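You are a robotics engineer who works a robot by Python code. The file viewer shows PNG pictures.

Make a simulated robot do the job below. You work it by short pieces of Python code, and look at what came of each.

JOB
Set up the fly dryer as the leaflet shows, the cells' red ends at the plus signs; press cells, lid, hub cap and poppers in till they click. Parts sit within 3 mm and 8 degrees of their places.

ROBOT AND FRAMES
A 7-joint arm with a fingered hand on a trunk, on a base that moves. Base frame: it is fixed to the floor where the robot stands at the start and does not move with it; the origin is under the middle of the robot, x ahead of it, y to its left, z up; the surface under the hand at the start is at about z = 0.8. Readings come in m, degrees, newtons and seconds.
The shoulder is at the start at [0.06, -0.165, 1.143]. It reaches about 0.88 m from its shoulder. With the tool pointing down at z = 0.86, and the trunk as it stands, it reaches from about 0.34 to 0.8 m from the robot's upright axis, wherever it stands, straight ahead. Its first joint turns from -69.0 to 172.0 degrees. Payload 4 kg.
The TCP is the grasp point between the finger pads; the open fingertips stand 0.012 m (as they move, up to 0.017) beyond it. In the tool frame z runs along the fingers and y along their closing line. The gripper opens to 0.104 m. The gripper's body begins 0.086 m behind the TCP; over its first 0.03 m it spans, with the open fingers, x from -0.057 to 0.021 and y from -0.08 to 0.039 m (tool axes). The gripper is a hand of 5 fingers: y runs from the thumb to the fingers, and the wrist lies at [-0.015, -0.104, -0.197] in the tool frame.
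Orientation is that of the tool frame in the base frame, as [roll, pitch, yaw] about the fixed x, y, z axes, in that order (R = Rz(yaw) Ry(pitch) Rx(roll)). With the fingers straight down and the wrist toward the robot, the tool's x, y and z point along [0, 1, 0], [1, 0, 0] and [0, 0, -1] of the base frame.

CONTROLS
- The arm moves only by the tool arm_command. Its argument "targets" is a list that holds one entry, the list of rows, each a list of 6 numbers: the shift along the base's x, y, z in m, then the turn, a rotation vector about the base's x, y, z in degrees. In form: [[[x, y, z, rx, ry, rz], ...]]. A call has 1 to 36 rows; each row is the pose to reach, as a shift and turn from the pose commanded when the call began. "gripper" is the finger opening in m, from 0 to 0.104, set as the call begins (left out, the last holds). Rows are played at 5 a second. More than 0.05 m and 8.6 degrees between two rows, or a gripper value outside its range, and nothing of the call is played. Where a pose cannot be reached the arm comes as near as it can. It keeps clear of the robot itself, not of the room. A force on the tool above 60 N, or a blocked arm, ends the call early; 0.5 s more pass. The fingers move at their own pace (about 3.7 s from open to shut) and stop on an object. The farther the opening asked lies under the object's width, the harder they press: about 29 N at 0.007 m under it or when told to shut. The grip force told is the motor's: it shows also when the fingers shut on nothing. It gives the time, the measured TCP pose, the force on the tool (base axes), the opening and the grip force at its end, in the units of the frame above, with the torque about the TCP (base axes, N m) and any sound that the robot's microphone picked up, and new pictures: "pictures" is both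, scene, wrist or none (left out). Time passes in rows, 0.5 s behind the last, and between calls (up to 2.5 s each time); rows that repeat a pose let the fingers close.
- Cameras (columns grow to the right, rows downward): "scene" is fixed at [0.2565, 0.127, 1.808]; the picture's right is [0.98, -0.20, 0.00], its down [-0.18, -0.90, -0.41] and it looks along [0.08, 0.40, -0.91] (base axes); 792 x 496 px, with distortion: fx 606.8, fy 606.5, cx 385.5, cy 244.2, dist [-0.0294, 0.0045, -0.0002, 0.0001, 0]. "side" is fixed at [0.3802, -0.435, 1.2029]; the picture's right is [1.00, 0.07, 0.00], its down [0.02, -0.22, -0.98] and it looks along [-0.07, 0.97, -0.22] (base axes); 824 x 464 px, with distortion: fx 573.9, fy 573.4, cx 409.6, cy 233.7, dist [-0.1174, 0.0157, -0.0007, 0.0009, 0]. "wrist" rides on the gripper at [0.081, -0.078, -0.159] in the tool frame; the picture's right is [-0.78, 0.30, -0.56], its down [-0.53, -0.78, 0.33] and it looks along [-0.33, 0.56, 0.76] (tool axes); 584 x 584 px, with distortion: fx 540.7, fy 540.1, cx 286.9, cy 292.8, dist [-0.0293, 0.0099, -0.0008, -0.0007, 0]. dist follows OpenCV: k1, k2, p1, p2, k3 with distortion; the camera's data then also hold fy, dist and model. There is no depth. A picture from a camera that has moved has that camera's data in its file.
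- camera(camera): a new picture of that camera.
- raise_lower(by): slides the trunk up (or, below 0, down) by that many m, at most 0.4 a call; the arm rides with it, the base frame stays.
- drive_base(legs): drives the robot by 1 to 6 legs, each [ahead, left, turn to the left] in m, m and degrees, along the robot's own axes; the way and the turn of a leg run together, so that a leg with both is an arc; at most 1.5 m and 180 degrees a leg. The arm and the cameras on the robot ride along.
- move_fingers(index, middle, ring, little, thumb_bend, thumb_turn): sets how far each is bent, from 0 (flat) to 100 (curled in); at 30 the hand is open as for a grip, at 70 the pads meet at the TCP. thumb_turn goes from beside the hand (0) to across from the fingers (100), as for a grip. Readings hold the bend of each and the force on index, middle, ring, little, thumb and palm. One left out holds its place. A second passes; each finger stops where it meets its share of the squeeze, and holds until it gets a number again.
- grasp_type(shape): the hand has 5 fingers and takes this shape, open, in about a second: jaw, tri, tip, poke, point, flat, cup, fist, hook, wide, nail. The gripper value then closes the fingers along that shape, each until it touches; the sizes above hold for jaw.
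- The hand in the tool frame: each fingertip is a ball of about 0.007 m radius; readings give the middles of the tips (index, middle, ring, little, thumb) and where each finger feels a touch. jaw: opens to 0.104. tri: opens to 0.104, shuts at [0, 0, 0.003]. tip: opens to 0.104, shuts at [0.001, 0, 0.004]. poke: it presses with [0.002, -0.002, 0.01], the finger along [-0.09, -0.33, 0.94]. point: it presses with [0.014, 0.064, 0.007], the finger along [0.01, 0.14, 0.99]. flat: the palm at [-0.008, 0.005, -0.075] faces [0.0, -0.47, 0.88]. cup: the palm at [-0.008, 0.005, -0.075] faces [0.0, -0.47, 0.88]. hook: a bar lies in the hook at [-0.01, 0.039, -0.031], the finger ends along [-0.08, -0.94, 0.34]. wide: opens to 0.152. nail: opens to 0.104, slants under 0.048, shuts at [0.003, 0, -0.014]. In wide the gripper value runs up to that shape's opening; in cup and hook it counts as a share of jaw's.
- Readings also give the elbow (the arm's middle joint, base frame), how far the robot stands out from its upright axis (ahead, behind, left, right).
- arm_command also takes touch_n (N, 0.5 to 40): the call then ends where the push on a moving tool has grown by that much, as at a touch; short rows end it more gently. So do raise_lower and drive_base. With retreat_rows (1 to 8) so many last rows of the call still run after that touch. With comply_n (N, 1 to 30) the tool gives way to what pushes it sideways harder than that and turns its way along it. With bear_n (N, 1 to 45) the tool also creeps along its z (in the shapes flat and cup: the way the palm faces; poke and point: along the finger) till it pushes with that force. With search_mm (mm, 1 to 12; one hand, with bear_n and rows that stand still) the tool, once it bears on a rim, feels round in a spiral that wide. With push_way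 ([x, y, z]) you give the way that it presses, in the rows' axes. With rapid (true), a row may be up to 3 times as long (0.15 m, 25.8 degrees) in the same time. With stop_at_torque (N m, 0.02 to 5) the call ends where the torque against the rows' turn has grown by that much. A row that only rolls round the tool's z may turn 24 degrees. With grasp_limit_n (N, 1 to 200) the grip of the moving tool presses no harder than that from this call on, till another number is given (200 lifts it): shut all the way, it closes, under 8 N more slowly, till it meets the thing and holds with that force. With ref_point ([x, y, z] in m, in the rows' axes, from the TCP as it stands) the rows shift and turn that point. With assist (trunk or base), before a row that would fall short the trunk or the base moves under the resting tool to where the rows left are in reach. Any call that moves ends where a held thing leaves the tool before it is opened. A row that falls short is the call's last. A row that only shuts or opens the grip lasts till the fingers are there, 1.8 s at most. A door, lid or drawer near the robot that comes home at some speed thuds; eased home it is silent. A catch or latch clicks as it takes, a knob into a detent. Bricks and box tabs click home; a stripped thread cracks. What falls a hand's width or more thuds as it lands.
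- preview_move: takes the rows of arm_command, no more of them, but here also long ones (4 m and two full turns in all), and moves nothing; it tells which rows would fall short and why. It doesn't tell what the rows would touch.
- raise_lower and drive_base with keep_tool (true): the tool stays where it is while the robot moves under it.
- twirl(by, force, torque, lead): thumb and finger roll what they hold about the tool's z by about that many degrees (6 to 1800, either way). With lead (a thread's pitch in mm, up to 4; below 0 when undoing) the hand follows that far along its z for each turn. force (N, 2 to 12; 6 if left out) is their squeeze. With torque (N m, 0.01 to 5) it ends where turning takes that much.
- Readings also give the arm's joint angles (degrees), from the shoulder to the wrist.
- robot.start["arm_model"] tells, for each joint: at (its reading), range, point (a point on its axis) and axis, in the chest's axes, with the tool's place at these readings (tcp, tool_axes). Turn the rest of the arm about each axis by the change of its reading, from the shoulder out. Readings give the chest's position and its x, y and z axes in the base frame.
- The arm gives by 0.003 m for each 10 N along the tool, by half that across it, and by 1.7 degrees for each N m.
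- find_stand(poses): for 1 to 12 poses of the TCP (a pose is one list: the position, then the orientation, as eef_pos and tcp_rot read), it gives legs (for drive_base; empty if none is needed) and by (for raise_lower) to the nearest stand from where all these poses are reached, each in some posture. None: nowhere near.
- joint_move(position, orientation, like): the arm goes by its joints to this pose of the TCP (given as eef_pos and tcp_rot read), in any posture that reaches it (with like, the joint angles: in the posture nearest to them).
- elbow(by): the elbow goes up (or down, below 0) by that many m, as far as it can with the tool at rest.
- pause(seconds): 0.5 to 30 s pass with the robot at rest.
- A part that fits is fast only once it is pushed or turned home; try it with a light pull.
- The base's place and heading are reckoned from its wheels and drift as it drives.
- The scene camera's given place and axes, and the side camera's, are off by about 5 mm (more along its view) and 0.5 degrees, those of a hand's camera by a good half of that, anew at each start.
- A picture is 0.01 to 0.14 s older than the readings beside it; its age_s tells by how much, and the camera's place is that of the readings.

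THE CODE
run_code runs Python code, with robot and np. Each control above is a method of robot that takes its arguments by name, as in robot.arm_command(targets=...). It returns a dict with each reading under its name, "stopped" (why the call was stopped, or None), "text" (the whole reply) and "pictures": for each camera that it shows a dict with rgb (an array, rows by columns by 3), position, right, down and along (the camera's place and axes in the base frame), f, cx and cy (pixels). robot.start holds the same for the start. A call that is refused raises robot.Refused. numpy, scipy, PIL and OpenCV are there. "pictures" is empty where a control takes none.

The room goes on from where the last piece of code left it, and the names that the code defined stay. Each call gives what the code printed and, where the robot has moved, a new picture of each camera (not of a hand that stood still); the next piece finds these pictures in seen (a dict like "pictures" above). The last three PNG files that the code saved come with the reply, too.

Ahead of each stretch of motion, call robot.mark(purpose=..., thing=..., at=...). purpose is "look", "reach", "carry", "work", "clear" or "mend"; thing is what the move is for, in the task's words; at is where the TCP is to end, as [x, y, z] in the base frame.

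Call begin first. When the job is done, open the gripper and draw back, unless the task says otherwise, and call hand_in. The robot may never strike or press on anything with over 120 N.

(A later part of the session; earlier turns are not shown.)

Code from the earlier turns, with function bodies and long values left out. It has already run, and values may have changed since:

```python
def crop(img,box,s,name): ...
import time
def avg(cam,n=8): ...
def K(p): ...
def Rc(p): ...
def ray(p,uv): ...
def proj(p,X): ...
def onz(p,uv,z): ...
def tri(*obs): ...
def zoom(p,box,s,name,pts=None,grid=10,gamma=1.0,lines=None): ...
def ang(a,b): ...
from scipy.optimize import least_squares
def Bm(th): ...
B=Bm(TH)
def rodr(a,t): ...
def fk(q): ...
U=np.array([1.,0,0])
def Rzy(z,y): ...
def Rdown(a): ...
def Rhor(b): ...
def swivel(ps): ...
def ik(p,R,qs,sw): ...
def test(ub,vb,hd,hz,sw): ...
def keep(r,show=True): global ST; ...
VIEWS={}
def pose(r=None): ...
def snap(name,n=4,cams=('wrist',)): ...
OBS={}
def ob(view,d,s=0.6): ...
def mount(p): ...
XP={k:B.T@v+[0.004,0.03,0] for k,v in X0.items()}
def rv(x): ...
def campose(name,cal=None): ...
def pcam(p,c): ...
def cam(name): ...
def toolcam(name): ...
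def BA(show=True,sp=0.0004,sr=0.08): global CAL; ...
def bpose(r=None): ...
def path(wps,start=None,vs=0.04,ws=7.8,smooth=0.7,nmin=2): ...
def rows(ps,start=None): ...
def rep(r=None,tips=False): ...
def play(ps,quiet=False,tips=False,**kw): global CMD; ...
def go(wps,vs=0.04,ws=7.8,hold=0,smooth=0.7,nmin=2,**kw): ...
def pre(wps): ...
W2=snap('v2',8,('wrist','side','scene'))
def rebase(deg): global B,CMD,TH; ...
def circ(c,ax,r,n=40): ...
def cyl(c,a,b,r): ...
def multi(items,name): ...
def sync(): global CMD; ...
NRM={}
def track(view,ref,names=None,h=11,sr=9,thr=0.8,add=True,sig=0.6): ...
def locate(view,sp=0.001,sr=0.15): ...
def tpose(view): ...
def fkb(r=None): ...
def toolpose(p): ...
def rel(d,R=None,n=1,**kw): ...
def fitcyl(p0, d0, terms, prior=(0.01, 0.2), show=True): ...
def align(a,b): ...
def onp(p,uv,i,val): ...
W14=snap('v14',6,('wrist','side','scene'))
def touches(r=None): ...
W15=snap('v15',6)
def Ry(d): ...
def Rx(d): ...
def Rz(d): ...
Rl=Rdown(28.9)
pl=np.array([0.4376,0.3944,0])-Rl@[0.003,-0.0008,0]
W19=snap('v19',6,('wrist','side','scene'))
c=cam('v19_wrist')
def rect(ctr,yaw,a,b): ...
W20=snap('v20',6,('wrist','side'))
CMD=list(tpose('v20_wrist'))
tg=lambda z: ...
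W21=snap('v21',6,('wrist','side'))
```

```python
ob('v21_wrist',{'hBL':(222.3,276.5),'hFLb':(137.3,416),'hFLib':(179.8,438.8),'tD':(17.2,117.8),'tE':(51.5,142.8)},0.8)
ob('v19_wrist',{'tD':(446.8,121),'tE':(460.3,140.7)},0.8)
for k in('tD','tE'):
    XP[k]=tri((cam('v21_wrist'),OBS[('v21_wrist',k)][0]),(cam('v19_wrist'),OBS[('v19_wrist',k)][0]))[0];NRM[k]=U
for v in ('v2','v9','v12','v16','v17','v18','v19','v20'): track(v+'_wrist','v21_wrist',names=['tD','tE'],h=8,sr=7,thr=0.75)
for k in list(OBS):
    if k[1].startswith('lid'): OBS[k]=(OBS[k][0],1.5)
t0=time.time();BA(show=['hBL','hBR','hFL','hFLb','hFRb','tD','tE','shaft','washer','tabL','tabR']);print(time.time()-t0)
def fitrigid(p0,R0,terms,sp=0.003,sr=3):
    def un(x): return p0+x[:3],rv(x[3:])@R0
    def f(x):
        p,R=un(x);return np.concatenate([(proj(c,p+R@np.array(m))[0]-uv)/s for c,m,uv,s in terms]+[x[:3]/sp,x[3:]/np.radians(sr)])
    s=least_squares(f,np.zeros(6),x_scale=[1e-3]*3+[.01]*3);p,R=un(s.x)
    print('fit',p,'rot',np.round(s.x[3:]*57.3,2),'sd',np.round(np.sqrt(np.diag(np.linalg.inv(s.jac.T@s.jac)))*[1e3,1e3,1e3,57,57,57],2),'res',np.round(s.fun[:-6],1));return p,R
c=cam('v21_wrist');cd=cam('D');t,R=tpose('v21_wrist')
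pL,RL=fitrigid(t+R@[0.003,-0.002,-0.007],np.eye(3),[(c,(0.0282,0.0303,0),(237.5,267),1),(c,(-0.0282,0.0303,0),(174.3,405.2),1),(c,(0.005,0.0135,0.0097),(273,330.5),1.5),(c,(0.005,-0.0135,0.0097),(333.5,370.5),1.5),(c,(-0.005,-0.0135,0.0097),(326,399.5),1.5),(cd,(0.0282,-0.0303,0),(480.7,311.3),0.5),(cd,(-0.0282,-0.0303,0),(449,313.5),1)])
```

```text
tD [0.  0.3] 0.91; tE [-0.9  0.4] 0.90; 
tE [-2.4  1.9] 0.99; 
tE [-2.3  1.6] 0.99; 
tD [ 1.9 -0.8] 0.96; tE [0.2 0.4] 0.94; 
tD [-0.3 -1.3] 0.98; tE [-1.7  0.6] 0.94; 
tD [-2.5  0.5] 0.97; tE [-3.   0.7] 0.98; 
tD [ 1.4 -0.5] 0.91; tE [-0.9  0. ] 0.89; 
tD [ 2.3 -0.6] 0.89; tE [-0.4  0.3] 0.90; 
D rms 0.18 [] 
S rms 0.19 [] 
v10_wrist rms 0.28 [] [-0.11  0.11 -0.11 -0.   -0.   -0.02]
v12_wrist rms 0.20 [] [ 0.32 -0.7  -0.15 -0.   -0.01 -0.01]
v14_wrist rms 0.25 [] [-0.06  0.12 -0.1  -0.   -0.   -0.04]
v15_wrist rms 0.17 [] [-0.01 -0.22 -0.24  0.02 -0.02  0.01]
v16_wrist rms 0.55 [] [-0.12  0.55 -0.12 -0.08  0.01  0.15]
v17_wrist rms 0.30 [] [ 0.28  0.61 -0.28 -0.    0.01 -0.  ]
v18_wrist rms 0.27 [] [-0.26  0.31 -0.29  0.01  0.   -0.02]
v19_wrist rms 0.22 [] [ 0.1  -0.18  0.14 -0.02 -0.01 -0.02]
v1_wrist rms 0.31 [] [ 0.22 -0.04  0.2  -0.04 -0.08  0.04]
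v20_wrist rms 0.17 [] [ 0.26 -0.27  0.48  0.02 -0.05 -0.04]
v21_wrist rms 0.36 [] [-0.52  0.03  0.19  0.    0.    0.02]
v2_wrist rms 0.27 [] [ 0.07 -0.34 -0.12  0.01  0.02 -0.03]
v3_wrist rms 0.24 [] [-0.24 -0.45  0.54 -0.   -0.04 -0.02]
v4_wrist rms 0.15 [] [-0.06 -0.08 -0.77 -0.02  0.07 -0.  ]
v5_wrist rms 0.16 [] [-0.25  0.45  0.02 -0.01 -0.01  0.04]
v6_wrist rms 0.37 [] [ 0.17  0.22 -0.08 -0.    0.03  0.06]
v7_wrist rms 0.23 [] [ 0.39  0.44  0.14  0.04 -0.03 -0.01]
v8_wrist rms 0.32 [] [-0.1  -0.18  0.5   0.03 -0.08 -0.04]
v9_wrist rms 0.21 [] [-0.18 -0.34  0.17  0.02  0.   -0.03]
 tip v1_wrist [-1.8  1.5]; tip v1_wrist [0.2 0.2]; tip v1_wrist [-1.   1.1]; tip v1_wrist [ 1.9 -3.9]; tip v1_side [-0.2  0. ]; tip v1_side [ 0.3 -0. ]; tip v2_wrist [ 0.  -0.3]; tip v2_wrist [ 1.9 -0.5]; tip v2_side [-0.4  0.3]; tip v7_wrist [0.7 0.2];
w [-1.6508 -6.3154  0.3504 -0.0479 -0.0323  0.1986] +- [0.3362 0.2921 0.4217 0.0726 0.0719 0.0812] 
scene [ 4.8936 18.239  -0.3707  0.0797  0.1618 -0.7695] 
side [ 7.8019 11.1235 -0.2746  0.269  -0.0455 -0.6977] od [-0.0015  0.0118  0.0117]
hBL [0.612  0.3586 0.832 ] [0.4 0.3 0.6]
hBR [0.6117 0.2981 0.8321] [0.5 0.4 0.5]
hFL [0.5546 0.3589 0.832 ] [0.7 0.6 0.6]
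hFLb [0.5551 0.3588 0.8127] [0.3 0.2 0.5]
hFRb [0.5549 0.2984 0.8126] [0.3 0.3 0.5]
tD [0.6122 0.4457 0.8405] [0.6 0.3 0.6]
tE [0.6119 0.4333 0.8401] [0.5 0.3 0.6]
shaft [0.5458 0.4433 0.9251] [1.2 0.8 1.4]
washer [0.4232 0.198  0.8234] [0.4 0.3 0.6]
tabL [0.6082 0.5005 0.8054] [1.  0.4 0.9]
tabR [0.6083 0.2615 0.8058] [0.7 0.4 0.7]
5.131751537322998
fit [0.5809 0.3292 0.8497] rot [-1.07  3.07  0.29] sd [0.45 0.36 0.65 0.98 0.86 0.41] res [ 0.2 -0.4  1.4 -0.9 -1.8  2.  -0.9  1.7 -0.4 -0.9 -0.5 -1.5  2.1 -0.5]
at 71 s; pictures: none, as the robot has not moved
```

```python
CMD=[t,R];pt_=R.T@(pL-t);Rn=rv(np.radians([0.8,-2.3,-0.4]))@R
tg=lambda z:np.array([0.5833,0.3285,z])-Rn@pt_
go([(tg(0.843),Rn),(tg(0.833),Rn)],vs=0.003,touch_n=2.5,tips=True)
W22=snap('v22',6,('wrist','side'))
track('v22_wrist','v21_wrist',names=['tD','tE','hFLb','hFLib']);locate('v22_wrist');t,R=tpose('v22_wrist');print(t+R@pt_)
multi([(W22,(130,240,330,460),4,dict(grid=20,gamma=0.5)),(VIEWS['v22_side'],(430,295,490,345),9,dict(gamma=0.6))],'a.png')
```

```text
t 73.0 p [0.5882 0.3247 0.8314] dev mm [ 1.6 -0.4  5. ] deg [ 0.11 -0.01  0.08] F [-0.1 -0.6 -1.1] T [ 0.    0.01 -0.01]
   gap 0.0067 grip 5.0 nail ff [4.9, 0.0, 0.0, 0.0, 6.2, 0.1] q [54.3, 33.5, -80.6, 88.5, 24.0, -58.9, 69.2] elb [0.28 0.06 1.1 ] base [-0.1888, 0.3556, 24.9] 1.2679
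   bend [75.0, 100.0, 100.0, 100.0, 50.0, 100.0] tips [[0.0039, 0.0077, -0.0133], [-0.0092, -0.0032, -0.0568], [-0.0249, -0.0051, -0.0642], [-0.0374, -0.0063, -0.0697], [0.0027, -0.0146, -0.0142]]
   >> touch: [[0.0017, 0.0026, -0.0111], -, -, -, [0.0017, -0.0089, -0.0133]]
   >> joints allow a turn about the tool's z of: [120.0, -40.0]
   >> stopped in row 7: the force on the tool changed by as much as was asked; the commanded pose now lies on the row's line, as far along as the tool got
STOPPED stopped in row 7: the force on the tool changed by as much as was asked; the commanded pose now lies on the row's line, as far along as the tool got
hFLb [ 1.9 -1.4] 0.97; hFLib [-4.2  6.9] 0.94; tE [ 2.2 -1.2] 0.99; 
v22_wrist true-read [-0.18  0.26 -0.34 -0.06  0.    0.14] n 3 rms 6.24
[0.5849 0.3285 0.8377]
at 73 s; pictures: scene, wrist, side, a.png
```

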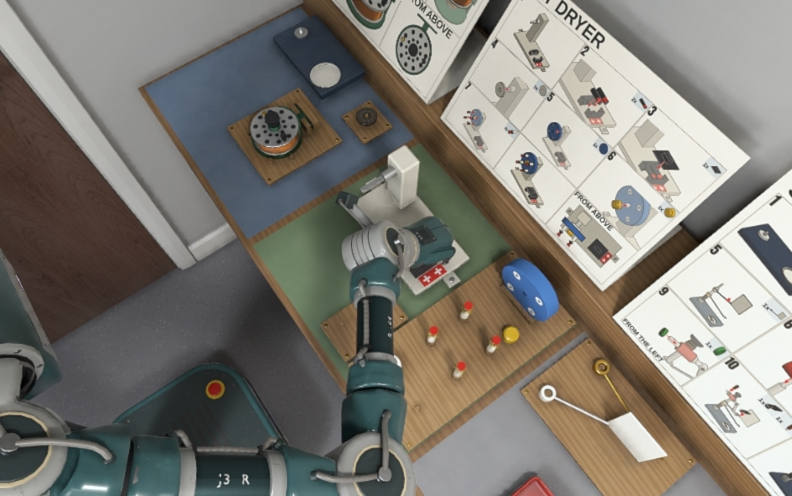

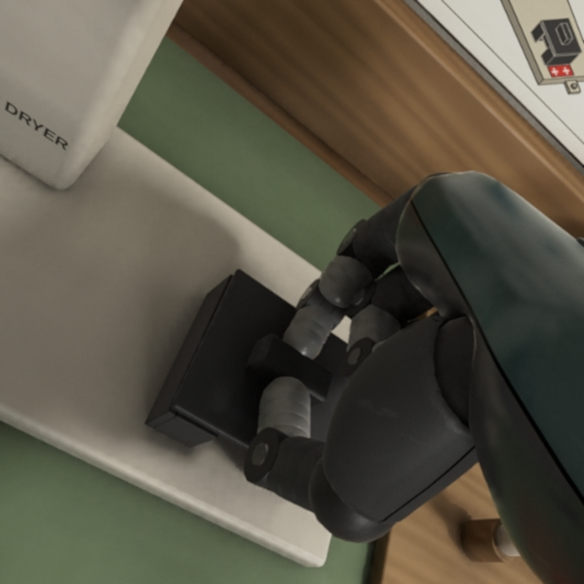

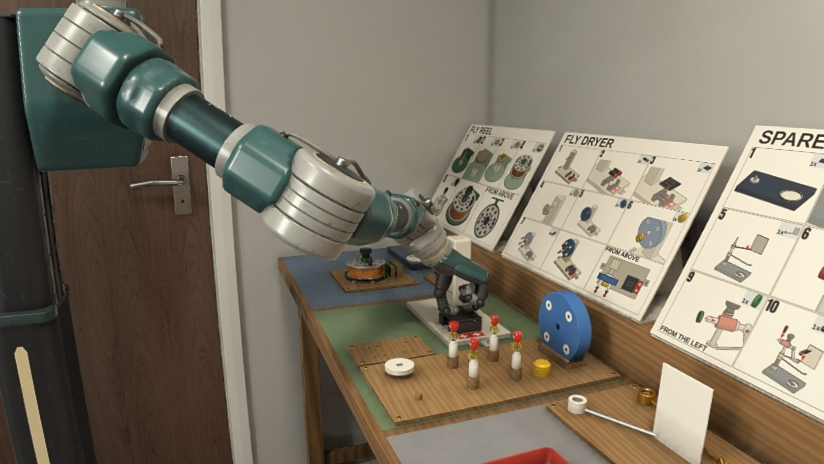

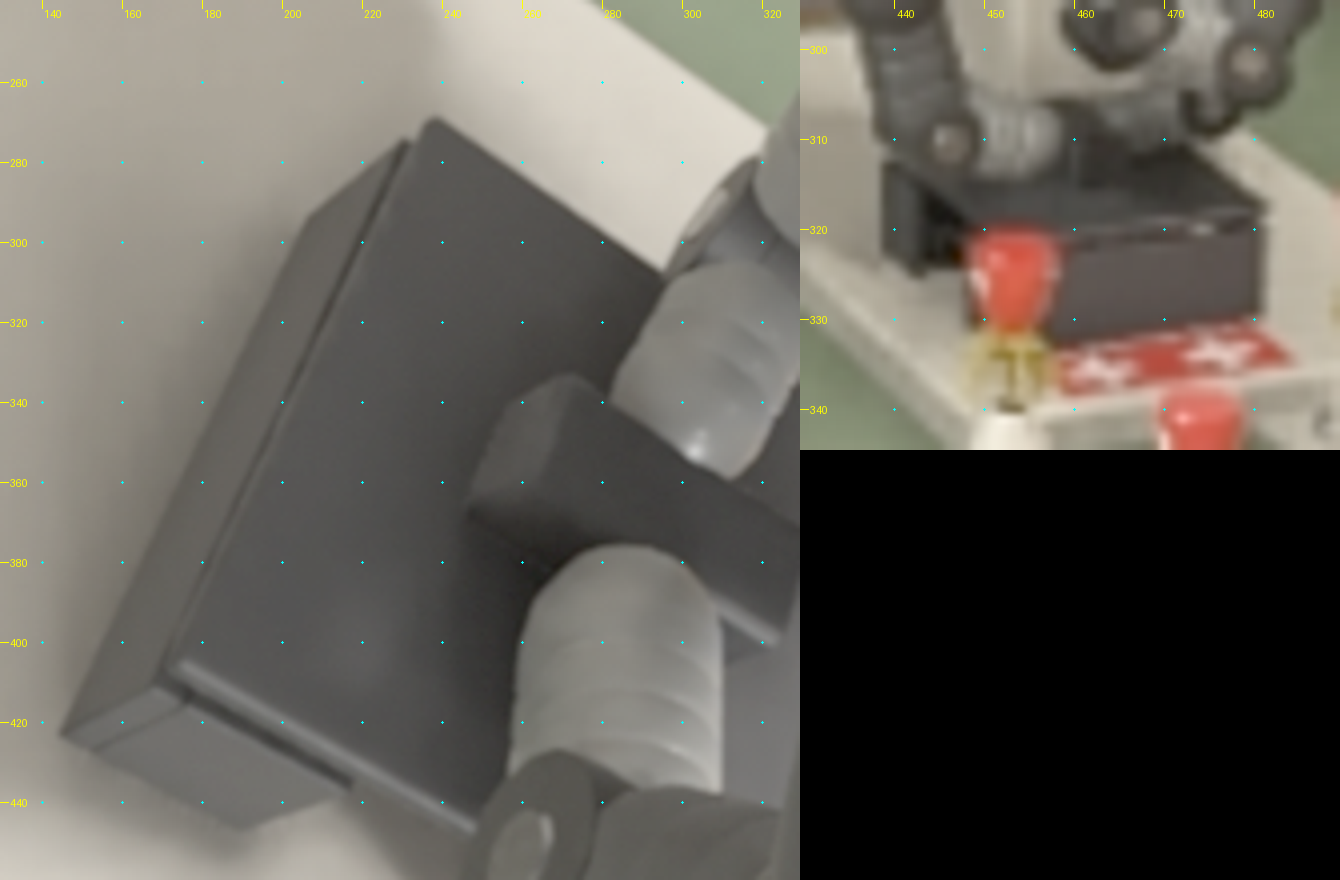

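```python
OBS.pop(('v22_wrist','hFLib'));ob('v22_wrist',{'hBL':(230.6,273.8),'hFLib':(190,447.5)},0.9);locate('v22_wrist');t,R=tpose('v22_wrist');print(t+R@pt_)
CMD=[t,R]
robot.mark(purpose='work',thing='lid',at=(B@(t+[-0.0005,0,-0.003])).tolist())
go([(t+[-0.0006,0,-0.001],),(t+[-0.0008,0,-0.012],)],vs=0.002,touch_n=18,tips=True)
```

```text
v22_wrist true-read [-0.61  0.3  -0.39  0.01 -0.   -0.01] n 4 rms 0.27
[0.5844 0.3286 0.8376]
t 74.8 p [0.5858 0.3256 0.8284] dev mm [-1.1  0.4  9.3] deg [ 0.16 -0.17 -0.03] F [-5.  -3.7 15.6] T [ 0.01  0.11 -0.02]
   gap 0.0082 grip 5.2 nail ff [9.3, 0.1, 0.0, 0.1, 20.6, 0.0] q [53.9, 33.1, -80.4, 87.6, 23.7, -58.2, 69.1] elb [0.28 0.06 1.1 ] base [-0.1889, 0.3555, 24.9] 1.2681
   bend [75.0, 100.0, 100.0, 100.0, 50.0, 100.0] tips [[0.004, 0.0086, -0.0138], [-0.0092, -0.0032, -0.0568], [-0.0249, -0.0051, -0.0642], [-0.0374, -0.0063, -0.0697], [0.0029, -0.0151, -0.0149]]
   >> touch: [[0.0016, 0.0039, -0.0097], -, -, -, [-0.0001, -0.0115, -0.0089]]
   >> joints allow a turn about the tool's z of: [120.0, -40.0]
   >> heard: snap
at 75 s; pictures: scene, wrist, side
```

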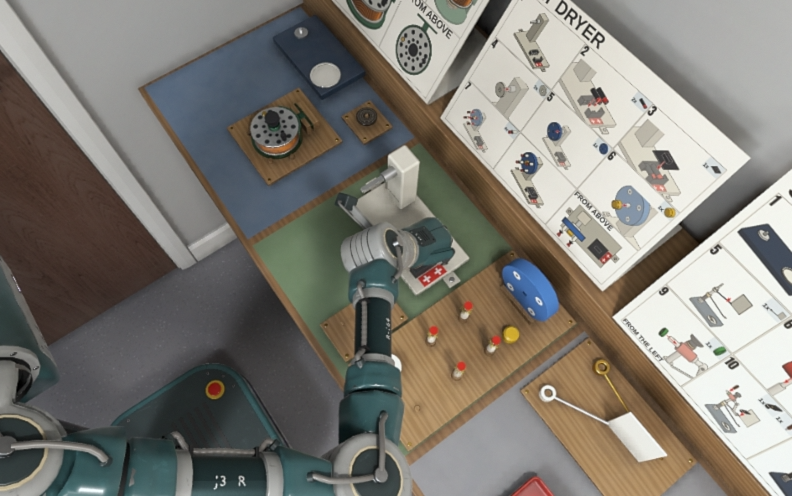

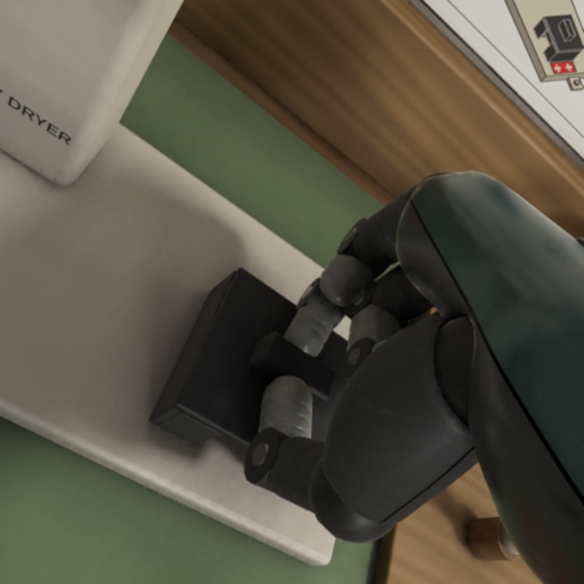

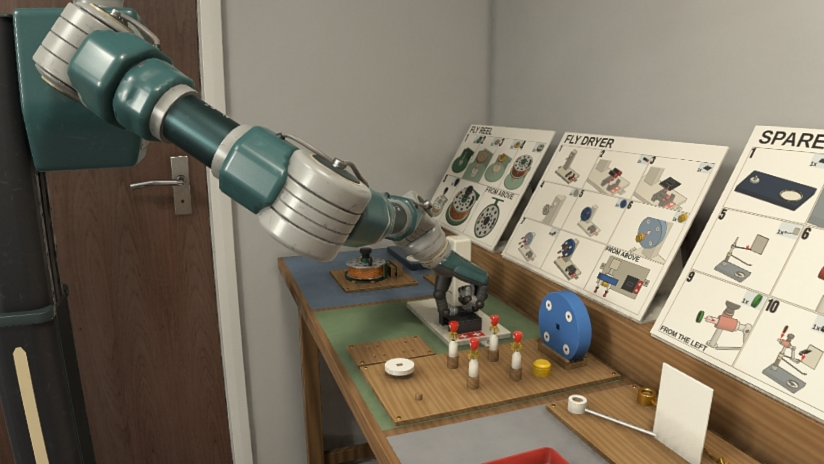

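```python
go([(CMD[0]+[-0.0003,0,0.0105],)],vs=0.004,hold=2)
W23=snap('v23',4,('wrist','side'))
multi([(W23,(130,240,330,460),4,dict(grid=20,gamma=0.5)),(VIEWS['v23_side'],(430,295,490,345),9,dict(gamma=0.6))],'a.png')
multi([(W15,(95,80,165,140),10,dict(grid=5)),(W14,(75,120,130,175),10,dict(grid=5))],'b.png')
zoom(W15,(35,35,215,200),6,'c.png')
```

```text
t 76.3 p [0.5869 0.3256 0.8293] dev mm [ 0.3  0.4 -0.3] deg [ 0.06  0.03 -0.02] F [-0.4 -0.4  0. ] T [0.   0.01 0.03]
   gap 0.0066 grip 4.6 nail ff [4.7, 0.0, 0.1, 0.0, 6.8, 0.0] q [53.9, 33.5, -80.3, 88.5, 23.8, -58.9, 69.0] elb [0.28 0.07 1.1 ] base [-0.1888, 0.3557, 24.9] 1.2679
   >> mean force: [-1.46, -0.83, 0.44]
   >> touch: [[0.0022, 0.0031, -0.0117], -, -, -, [0.0021, -0.0091, -0.0121]]
   >> joints allow a turn about the tool's z of: [130.0, -40.0]
at 76 s; pictures: scene, wrist, side, a.png, b.png, c.png
```

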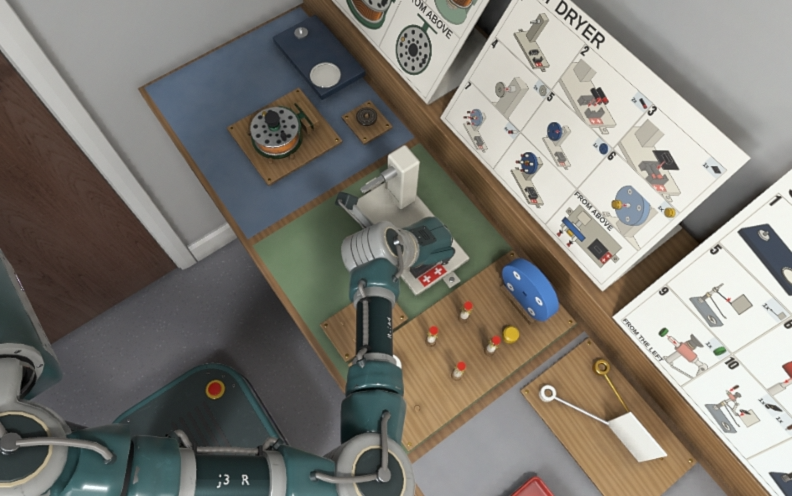

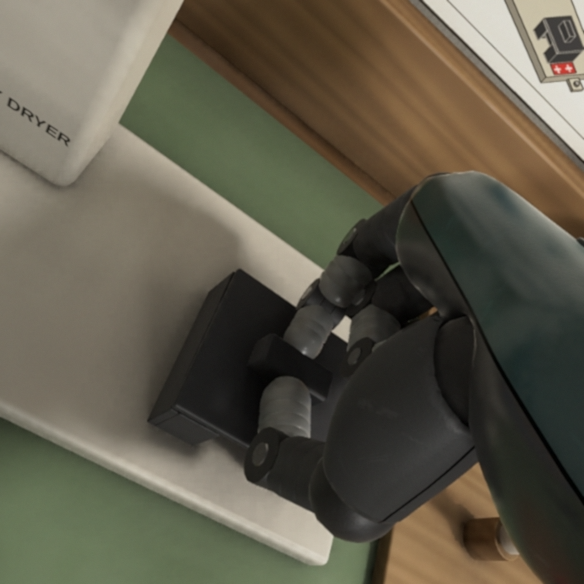

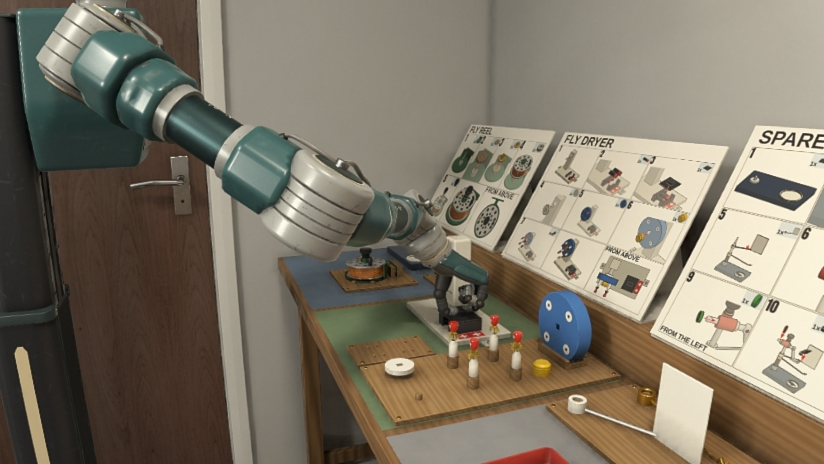

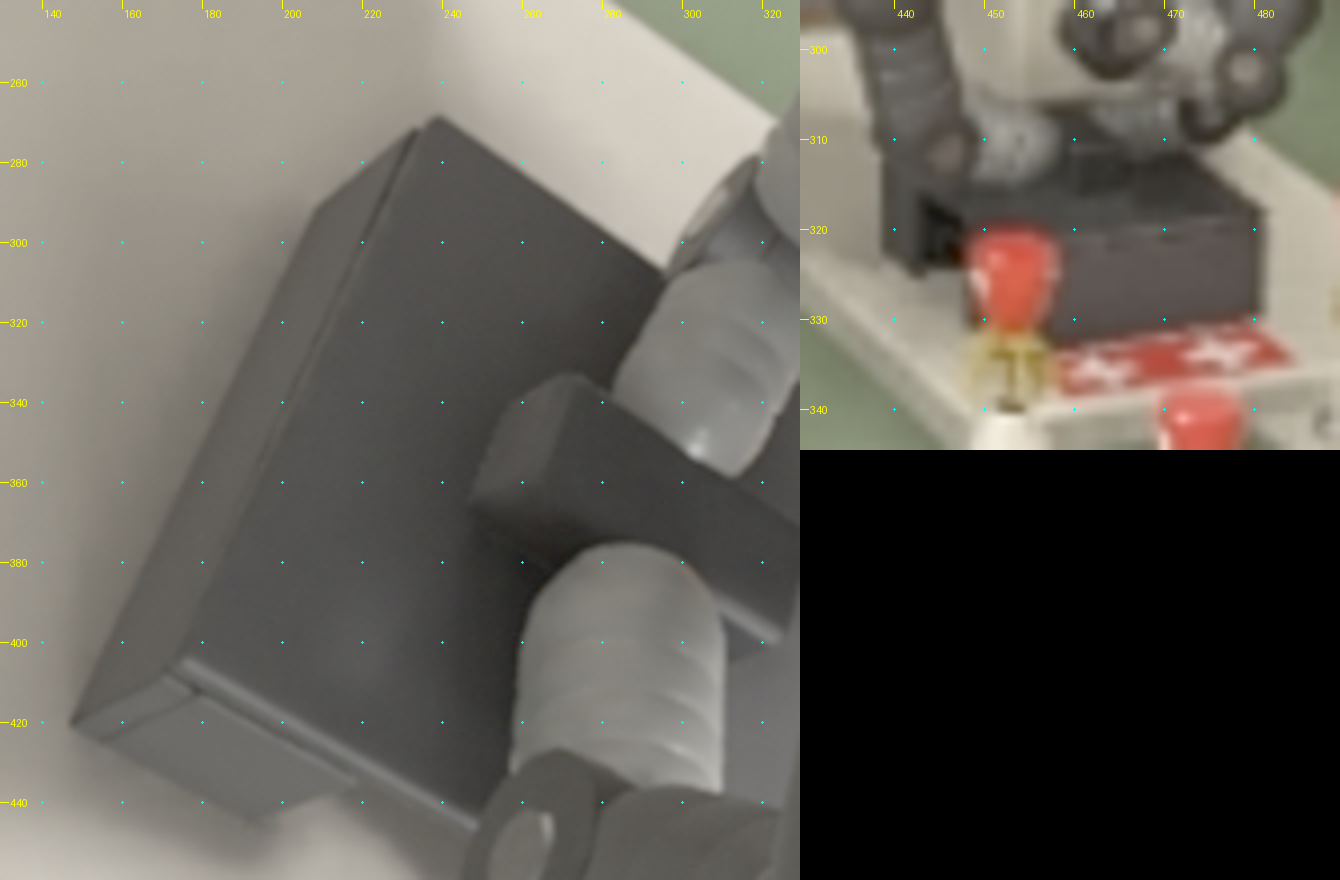

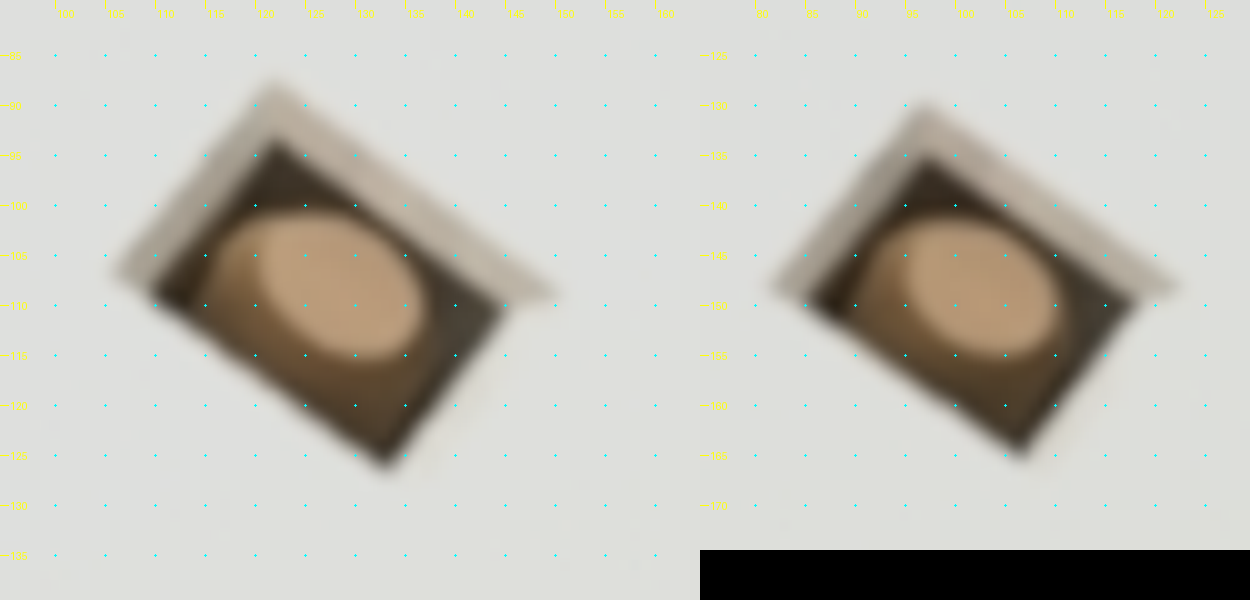

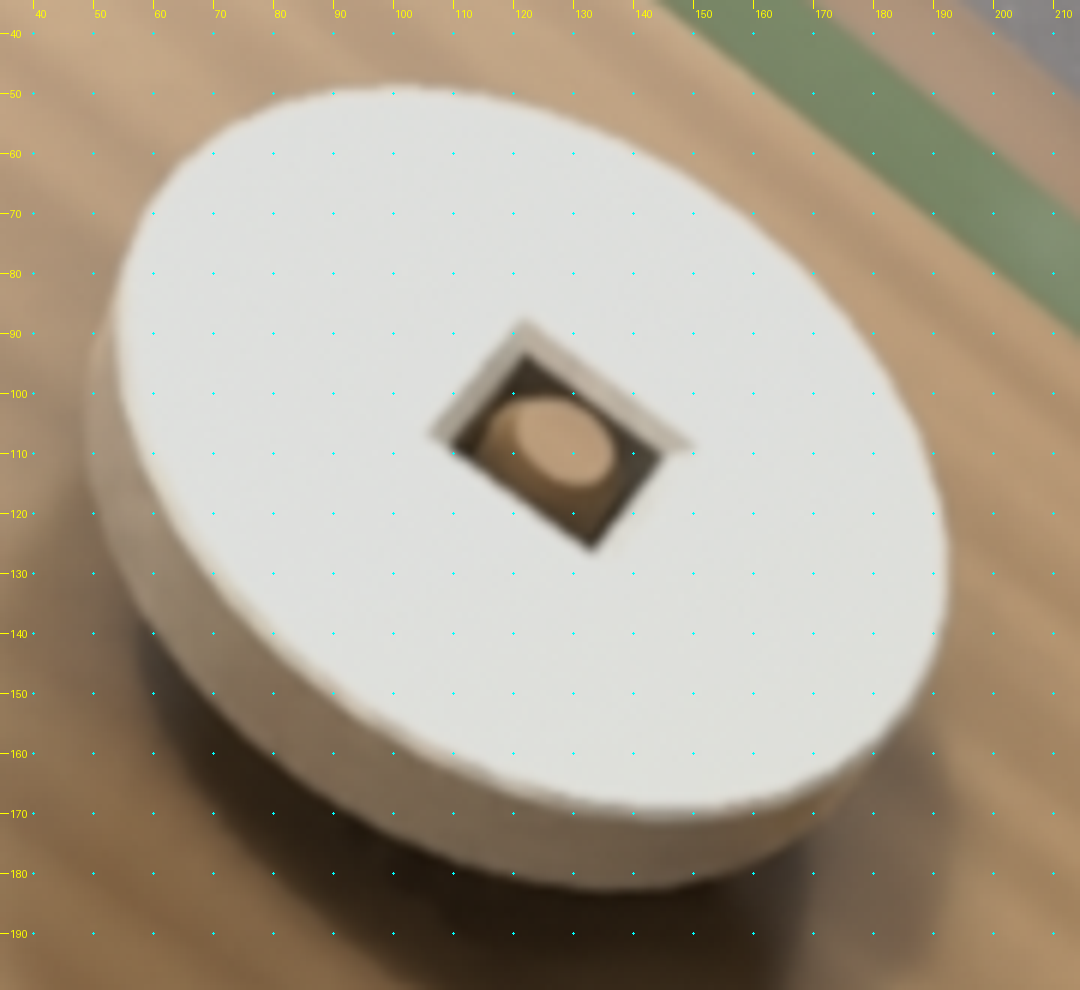

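```python
rel([-0.0003,0,0.002],n=3)
W24=snap('v24',4,('wrist','side'))
multi([(W24,(130,240,330,460),4,dict(grid=20,gamma=0.5)),(VIEWS['v24_side'],(430,295,490,345),9,dict(gamma=0.6))],'a.png')
c14,c15,c6=cam('v14_wrist'),cam('v15_wrist'),cam('v6_wrist')
def sq(P):
    P=np.array(P);d=np.diff(P,axis=0);return np.round(np.linalg.norm(d,axis=1)*1e3,1),np.round(np.degrees(np.arctan2(d[:,1],d[:,0])),1),(P[0]+P[2])/2
print(sq([onz(c15,uv,0.8234) for uv in [(105,106.8),(121.9,86.8),(151.3,109.2)]]))
print(sq([onz(c14,uv,0.8234) for uv in [(80.2,148.2),(96.1,129),(122.6,148.2)]]))
print(sq([onz(c15,uv,0.8224) for uv in [(108.8,109),(122,93),(145.6,110.5),(133.2,127),(108.8,109)]]))
print(tri((c15,(122,93)),(c14,(96.2,134.8)),(cam('v2_wrist'),(343.2,523.8))))
print(tri((c15,(133.2,127)),(c14,(105.8,165.8)),(c6,(385.2,562.8))))
print(tri((c15,(128.7,108.2)),(c14,(101.9,148.4)),(c6,(391.5,576.3))))
P=np.array([onz(c15,uv,0.8230) for uv in [(100,48.5),(140,59),(170,80),(188,105),(192.7,130)]]+[onz(c6,uv,0.8230) for uv in [(388,522.6),(410,533.5),(422,555),(426.3,578)]])
s=least_squares(lambda x:np.linalg.norm(P[:,:2]-x[:2],axis=1)-x[2],[.42,.2,.02]);print(s.x,s.fun*1e3)
for z in(0.815,0.816,0.817): print(z,[np.linalg.norm(onz(c15,uv,z)[:2]-s.x[:2]) for uv in [(135,183.3),(100,174),(70,152)]])
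c19=cam('v19_wrist');c2=cam('v2_wrist')
for nm,a_,b_ in [('topL',(564,11.3),(146.3,24.3)),('topR',(576,30.7),(161,34.8)),('endTL',(559.3,20),(145,32.7)),('endTR',(566,31.5),(152.5,39))]: print(nm,tri((c19,a_),(c2,b_)))
```

```text
t 77.0 p [0.587  0.3244 0.8311] dev mm [ 0.7 -0.8 -0.5] deg [ 0.06  0.13 -0.12] F [ 1.5  0.5 -4.1] T [-0.02 -0.01 -0.02]
   gap 0.0061 grip 5.3 nail ff [4.6, 0.0, 0.0, 0.0, 3.1, 0.1] q [53.9, 33.6, -80.2, 88.9, 23.8, -59.3, 69.1] elb [0.28 0.06 1.1 ] base [-0.1888, 0.3557, 24.9] 1.2676
   >> mean force: [0.99, 0.65, -2.92]
   >> touch: [[0.0021, 0.0032, -0.0124], -, -, -, [0.0035, -0.0093, -0.0139]]
   >> joints allow a turn about the tool's z of: [130.0, -40.0]
(array([10.9, 10.9]), array([179.6,  89.5]), array([0.4231, 0.1984, 0.8234]))
(array([10.8, 10.8]), array([-179.9,   89.9]), array([0.4234, 0.1981, 0.8234]))
(array([8.7, 8.7, 8.8, 8.7]), array([179.9,  90.4,   0. , -90.4]), array([0.423 , 0.1983, 0.8224]))
(array([0.4195, 0.1938, 0.8231]), [0.2, 0.3, 0.3])
(array([0.4274, 0.2024, 0.8223]), [0.2, 0.4, 0.4])
(array([0.4231, 0.1981, 0.8233]), [0.2, 0.2, 0.3])
[0.4231 0.1981 0.0223] [-0.3013 -0.364   0.1379  0.4213 -0.08   -0.3357  0.0288  0.1313  0.3618]
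0.815 [np.float64(0.022005389861680283), np.float64(0.021718453931796253), np.float64(0.021601691316250712)]
0.816 [np.float64(0.022558650374333796), np.float64(0.02242101147908081), np.float64(0.02225089997504158)]
0.817 [np.float64(0.02312225095921951), np.float64(0.023123924095815103), np.float64(0.022904393364440313)]
topL (array([0.5465, 0.4475, 0.929 ]), [0.1, 0.1])
topR (array([0.5474, 0.4398, 0.9289]), [0.0, 0.0])
endTL (array([0.5435, 0.4458, 0.9273]), [0.0, 0.0])
endTR (array([0.5433, 0.4415, 0.9273]), [0.2, 0.2])
at 77 s; pictures: scene, wrist, side, a.png
```

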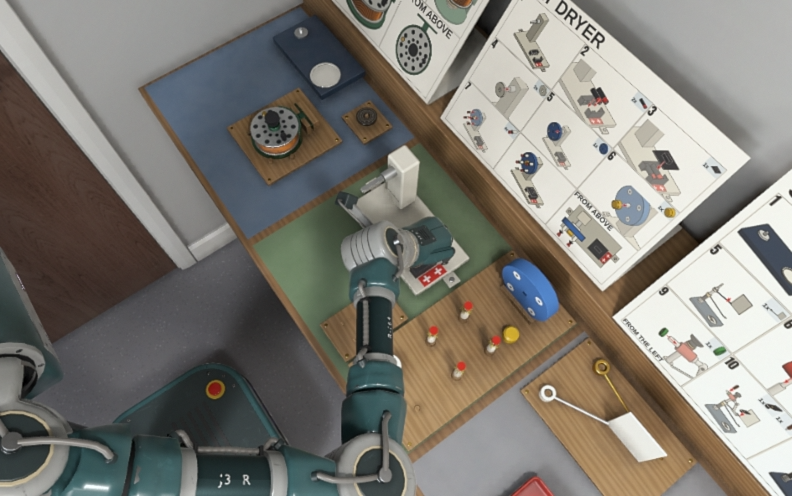

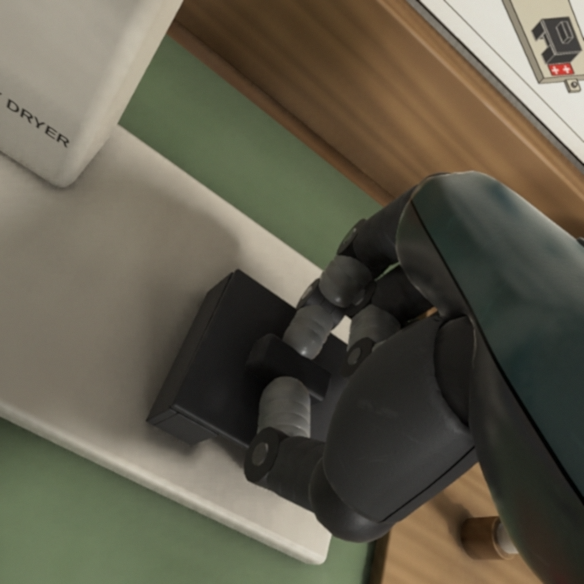

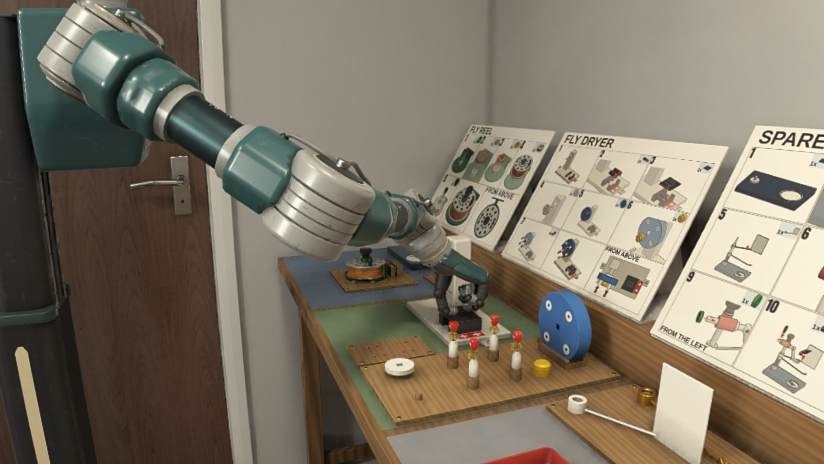

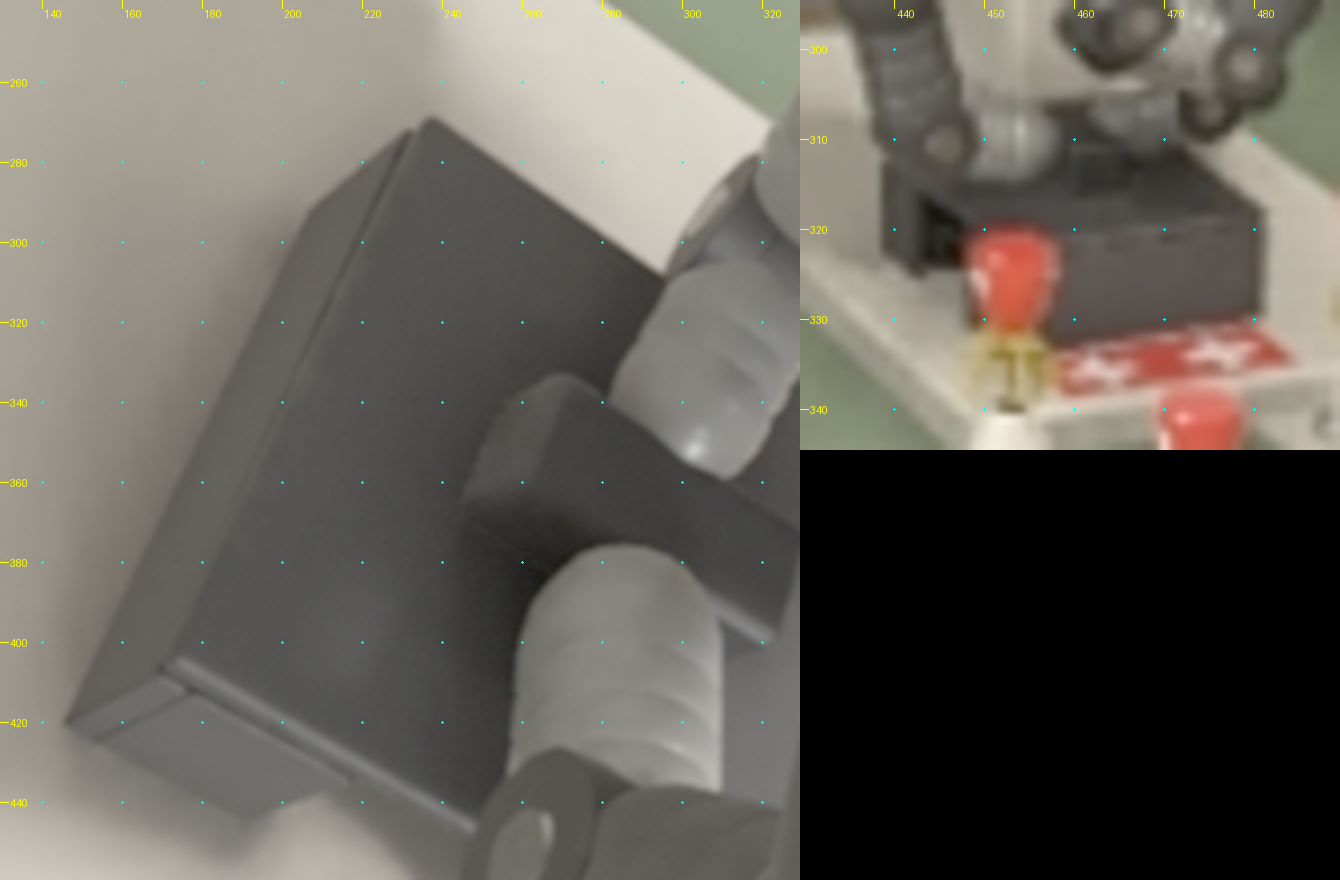

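```python
robot.mark(purpose='clear',thing='lid',at=(B@[0.57,0.32,0.88]).tolist())
rel([0,0,-0.001],n=3,gripper=0.022,quiet=True)
go([(CMD[0]+[0,0,0.025],None,0.015),([0.57,0.32,0.88],Rdown(5))],quiet=True)
robot.mark(purpose='reach',thing='washer',at=(B@[0.4231,0.1982,0.8235]).tolist())
keep(robot.grasp_type(shape='tri'),False);rep(tips=True)
wp=[([0.44,0.27,0.885],Rdown(60)),([0.4231,0.1982,0.875],Rdown(90)),([0.4231,0.1982,0.85],None,0.015)]
pre(wp)
go(wp,gripper=0.058,tips=True)
W25=snap('v25',6,('wrist','side'))
c=cam('v25_wrist');p,R=bpose()
zoom(W25,(0,0,584,584),2.3,'a.png',grid=20,gamma=0.8,pts=np.vstack([proj(c,list(XP.values())),proj(toolcam('v25_wrist'),W25['tips'])]),lines=cyl(c,[0.4231,0.1982,0.8155],[0.4231,0.1982,0.8235],0.0223))
zoom(VIEWS['v25_side'],(350,270,470,390),8,'b.png',gamma=0.7,pts=proj(cam('D'),p+W25['tips']@R.T))
```

```text
t 80.3 p [0.5694 0.3201 0.8804] dev mm [-0.6  0.1  0.4] deg [-0.09 -0.11 -0.05] F [-0.2 -0.2 -0.7] T [ 0.03 -0.01  0.04]
   gap 0.0987 grip 0.0 tri ff [0.0, 0.1, 0.0, 0.1, 0.0, 0.0] q [58.7, 38.2, -80.3, 97.2, 31.6, -63.1, 63.0] elb [0.28 0.04 1.12] base [-0.1888, 0.3556, 24.9] 1.2675
   bend [32.0, 33.0, 95.0, 96.0, 32.0, 97.0] tips [[0.0083, 0.0566, 0.004], [-0.0098, 0.0553, 0.0037], [-0.0241, -0.0072, -0.0557], [-0.0357, -0.0079, -0.0618], [0.0015, -0.0569, 0.0017]]
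14 every row is in reach
fingertips at the last pose, as now bent (base frame): [[0.267, 0.407, 0.847], [0.284, 0.413, 0.847], [0.324, 0.363, 0.906], [0.335, 0.366, 0.913], [0.322, 0.307, 0.848]]
t 84.0 p [0.4221 0.1976 0.8525] dev mm [-1.  -0.6  2.5] deg [ 0.1   0.1  -0.35] F [-0.3 -0.9 -0.5] T [ 0.01 -0.02  0.  ]
   gap 0.0581 grip 0.2 tri ff [0.0, 0.0, 0.1, 0.0, 0.1, 0.0] q [60.3, 63.1, -89.0, 96.2, 112.2, -49.6, -75.2] elb [ 0.19 -0.06  1.18] base [-0.1888, 0.3556, 24.9] 1.269
   bend [47.0, 48.0, 95.0, 96.0, 47.0, 100.0] tips [[0.0082, 0.0356, 0.0032], [-0.009, 0.0355, 0.0038], [-0.025, -0.0066, -0.0552], [-0.0373, -0.0074, -0.0629], [0.0, -0.0373, 0.0037]]
   >> joints allow a turn about the tool's z of: [30.0, -140.0]
at 84 s; pictures: scene, wrist, side, a.png, b.png
```

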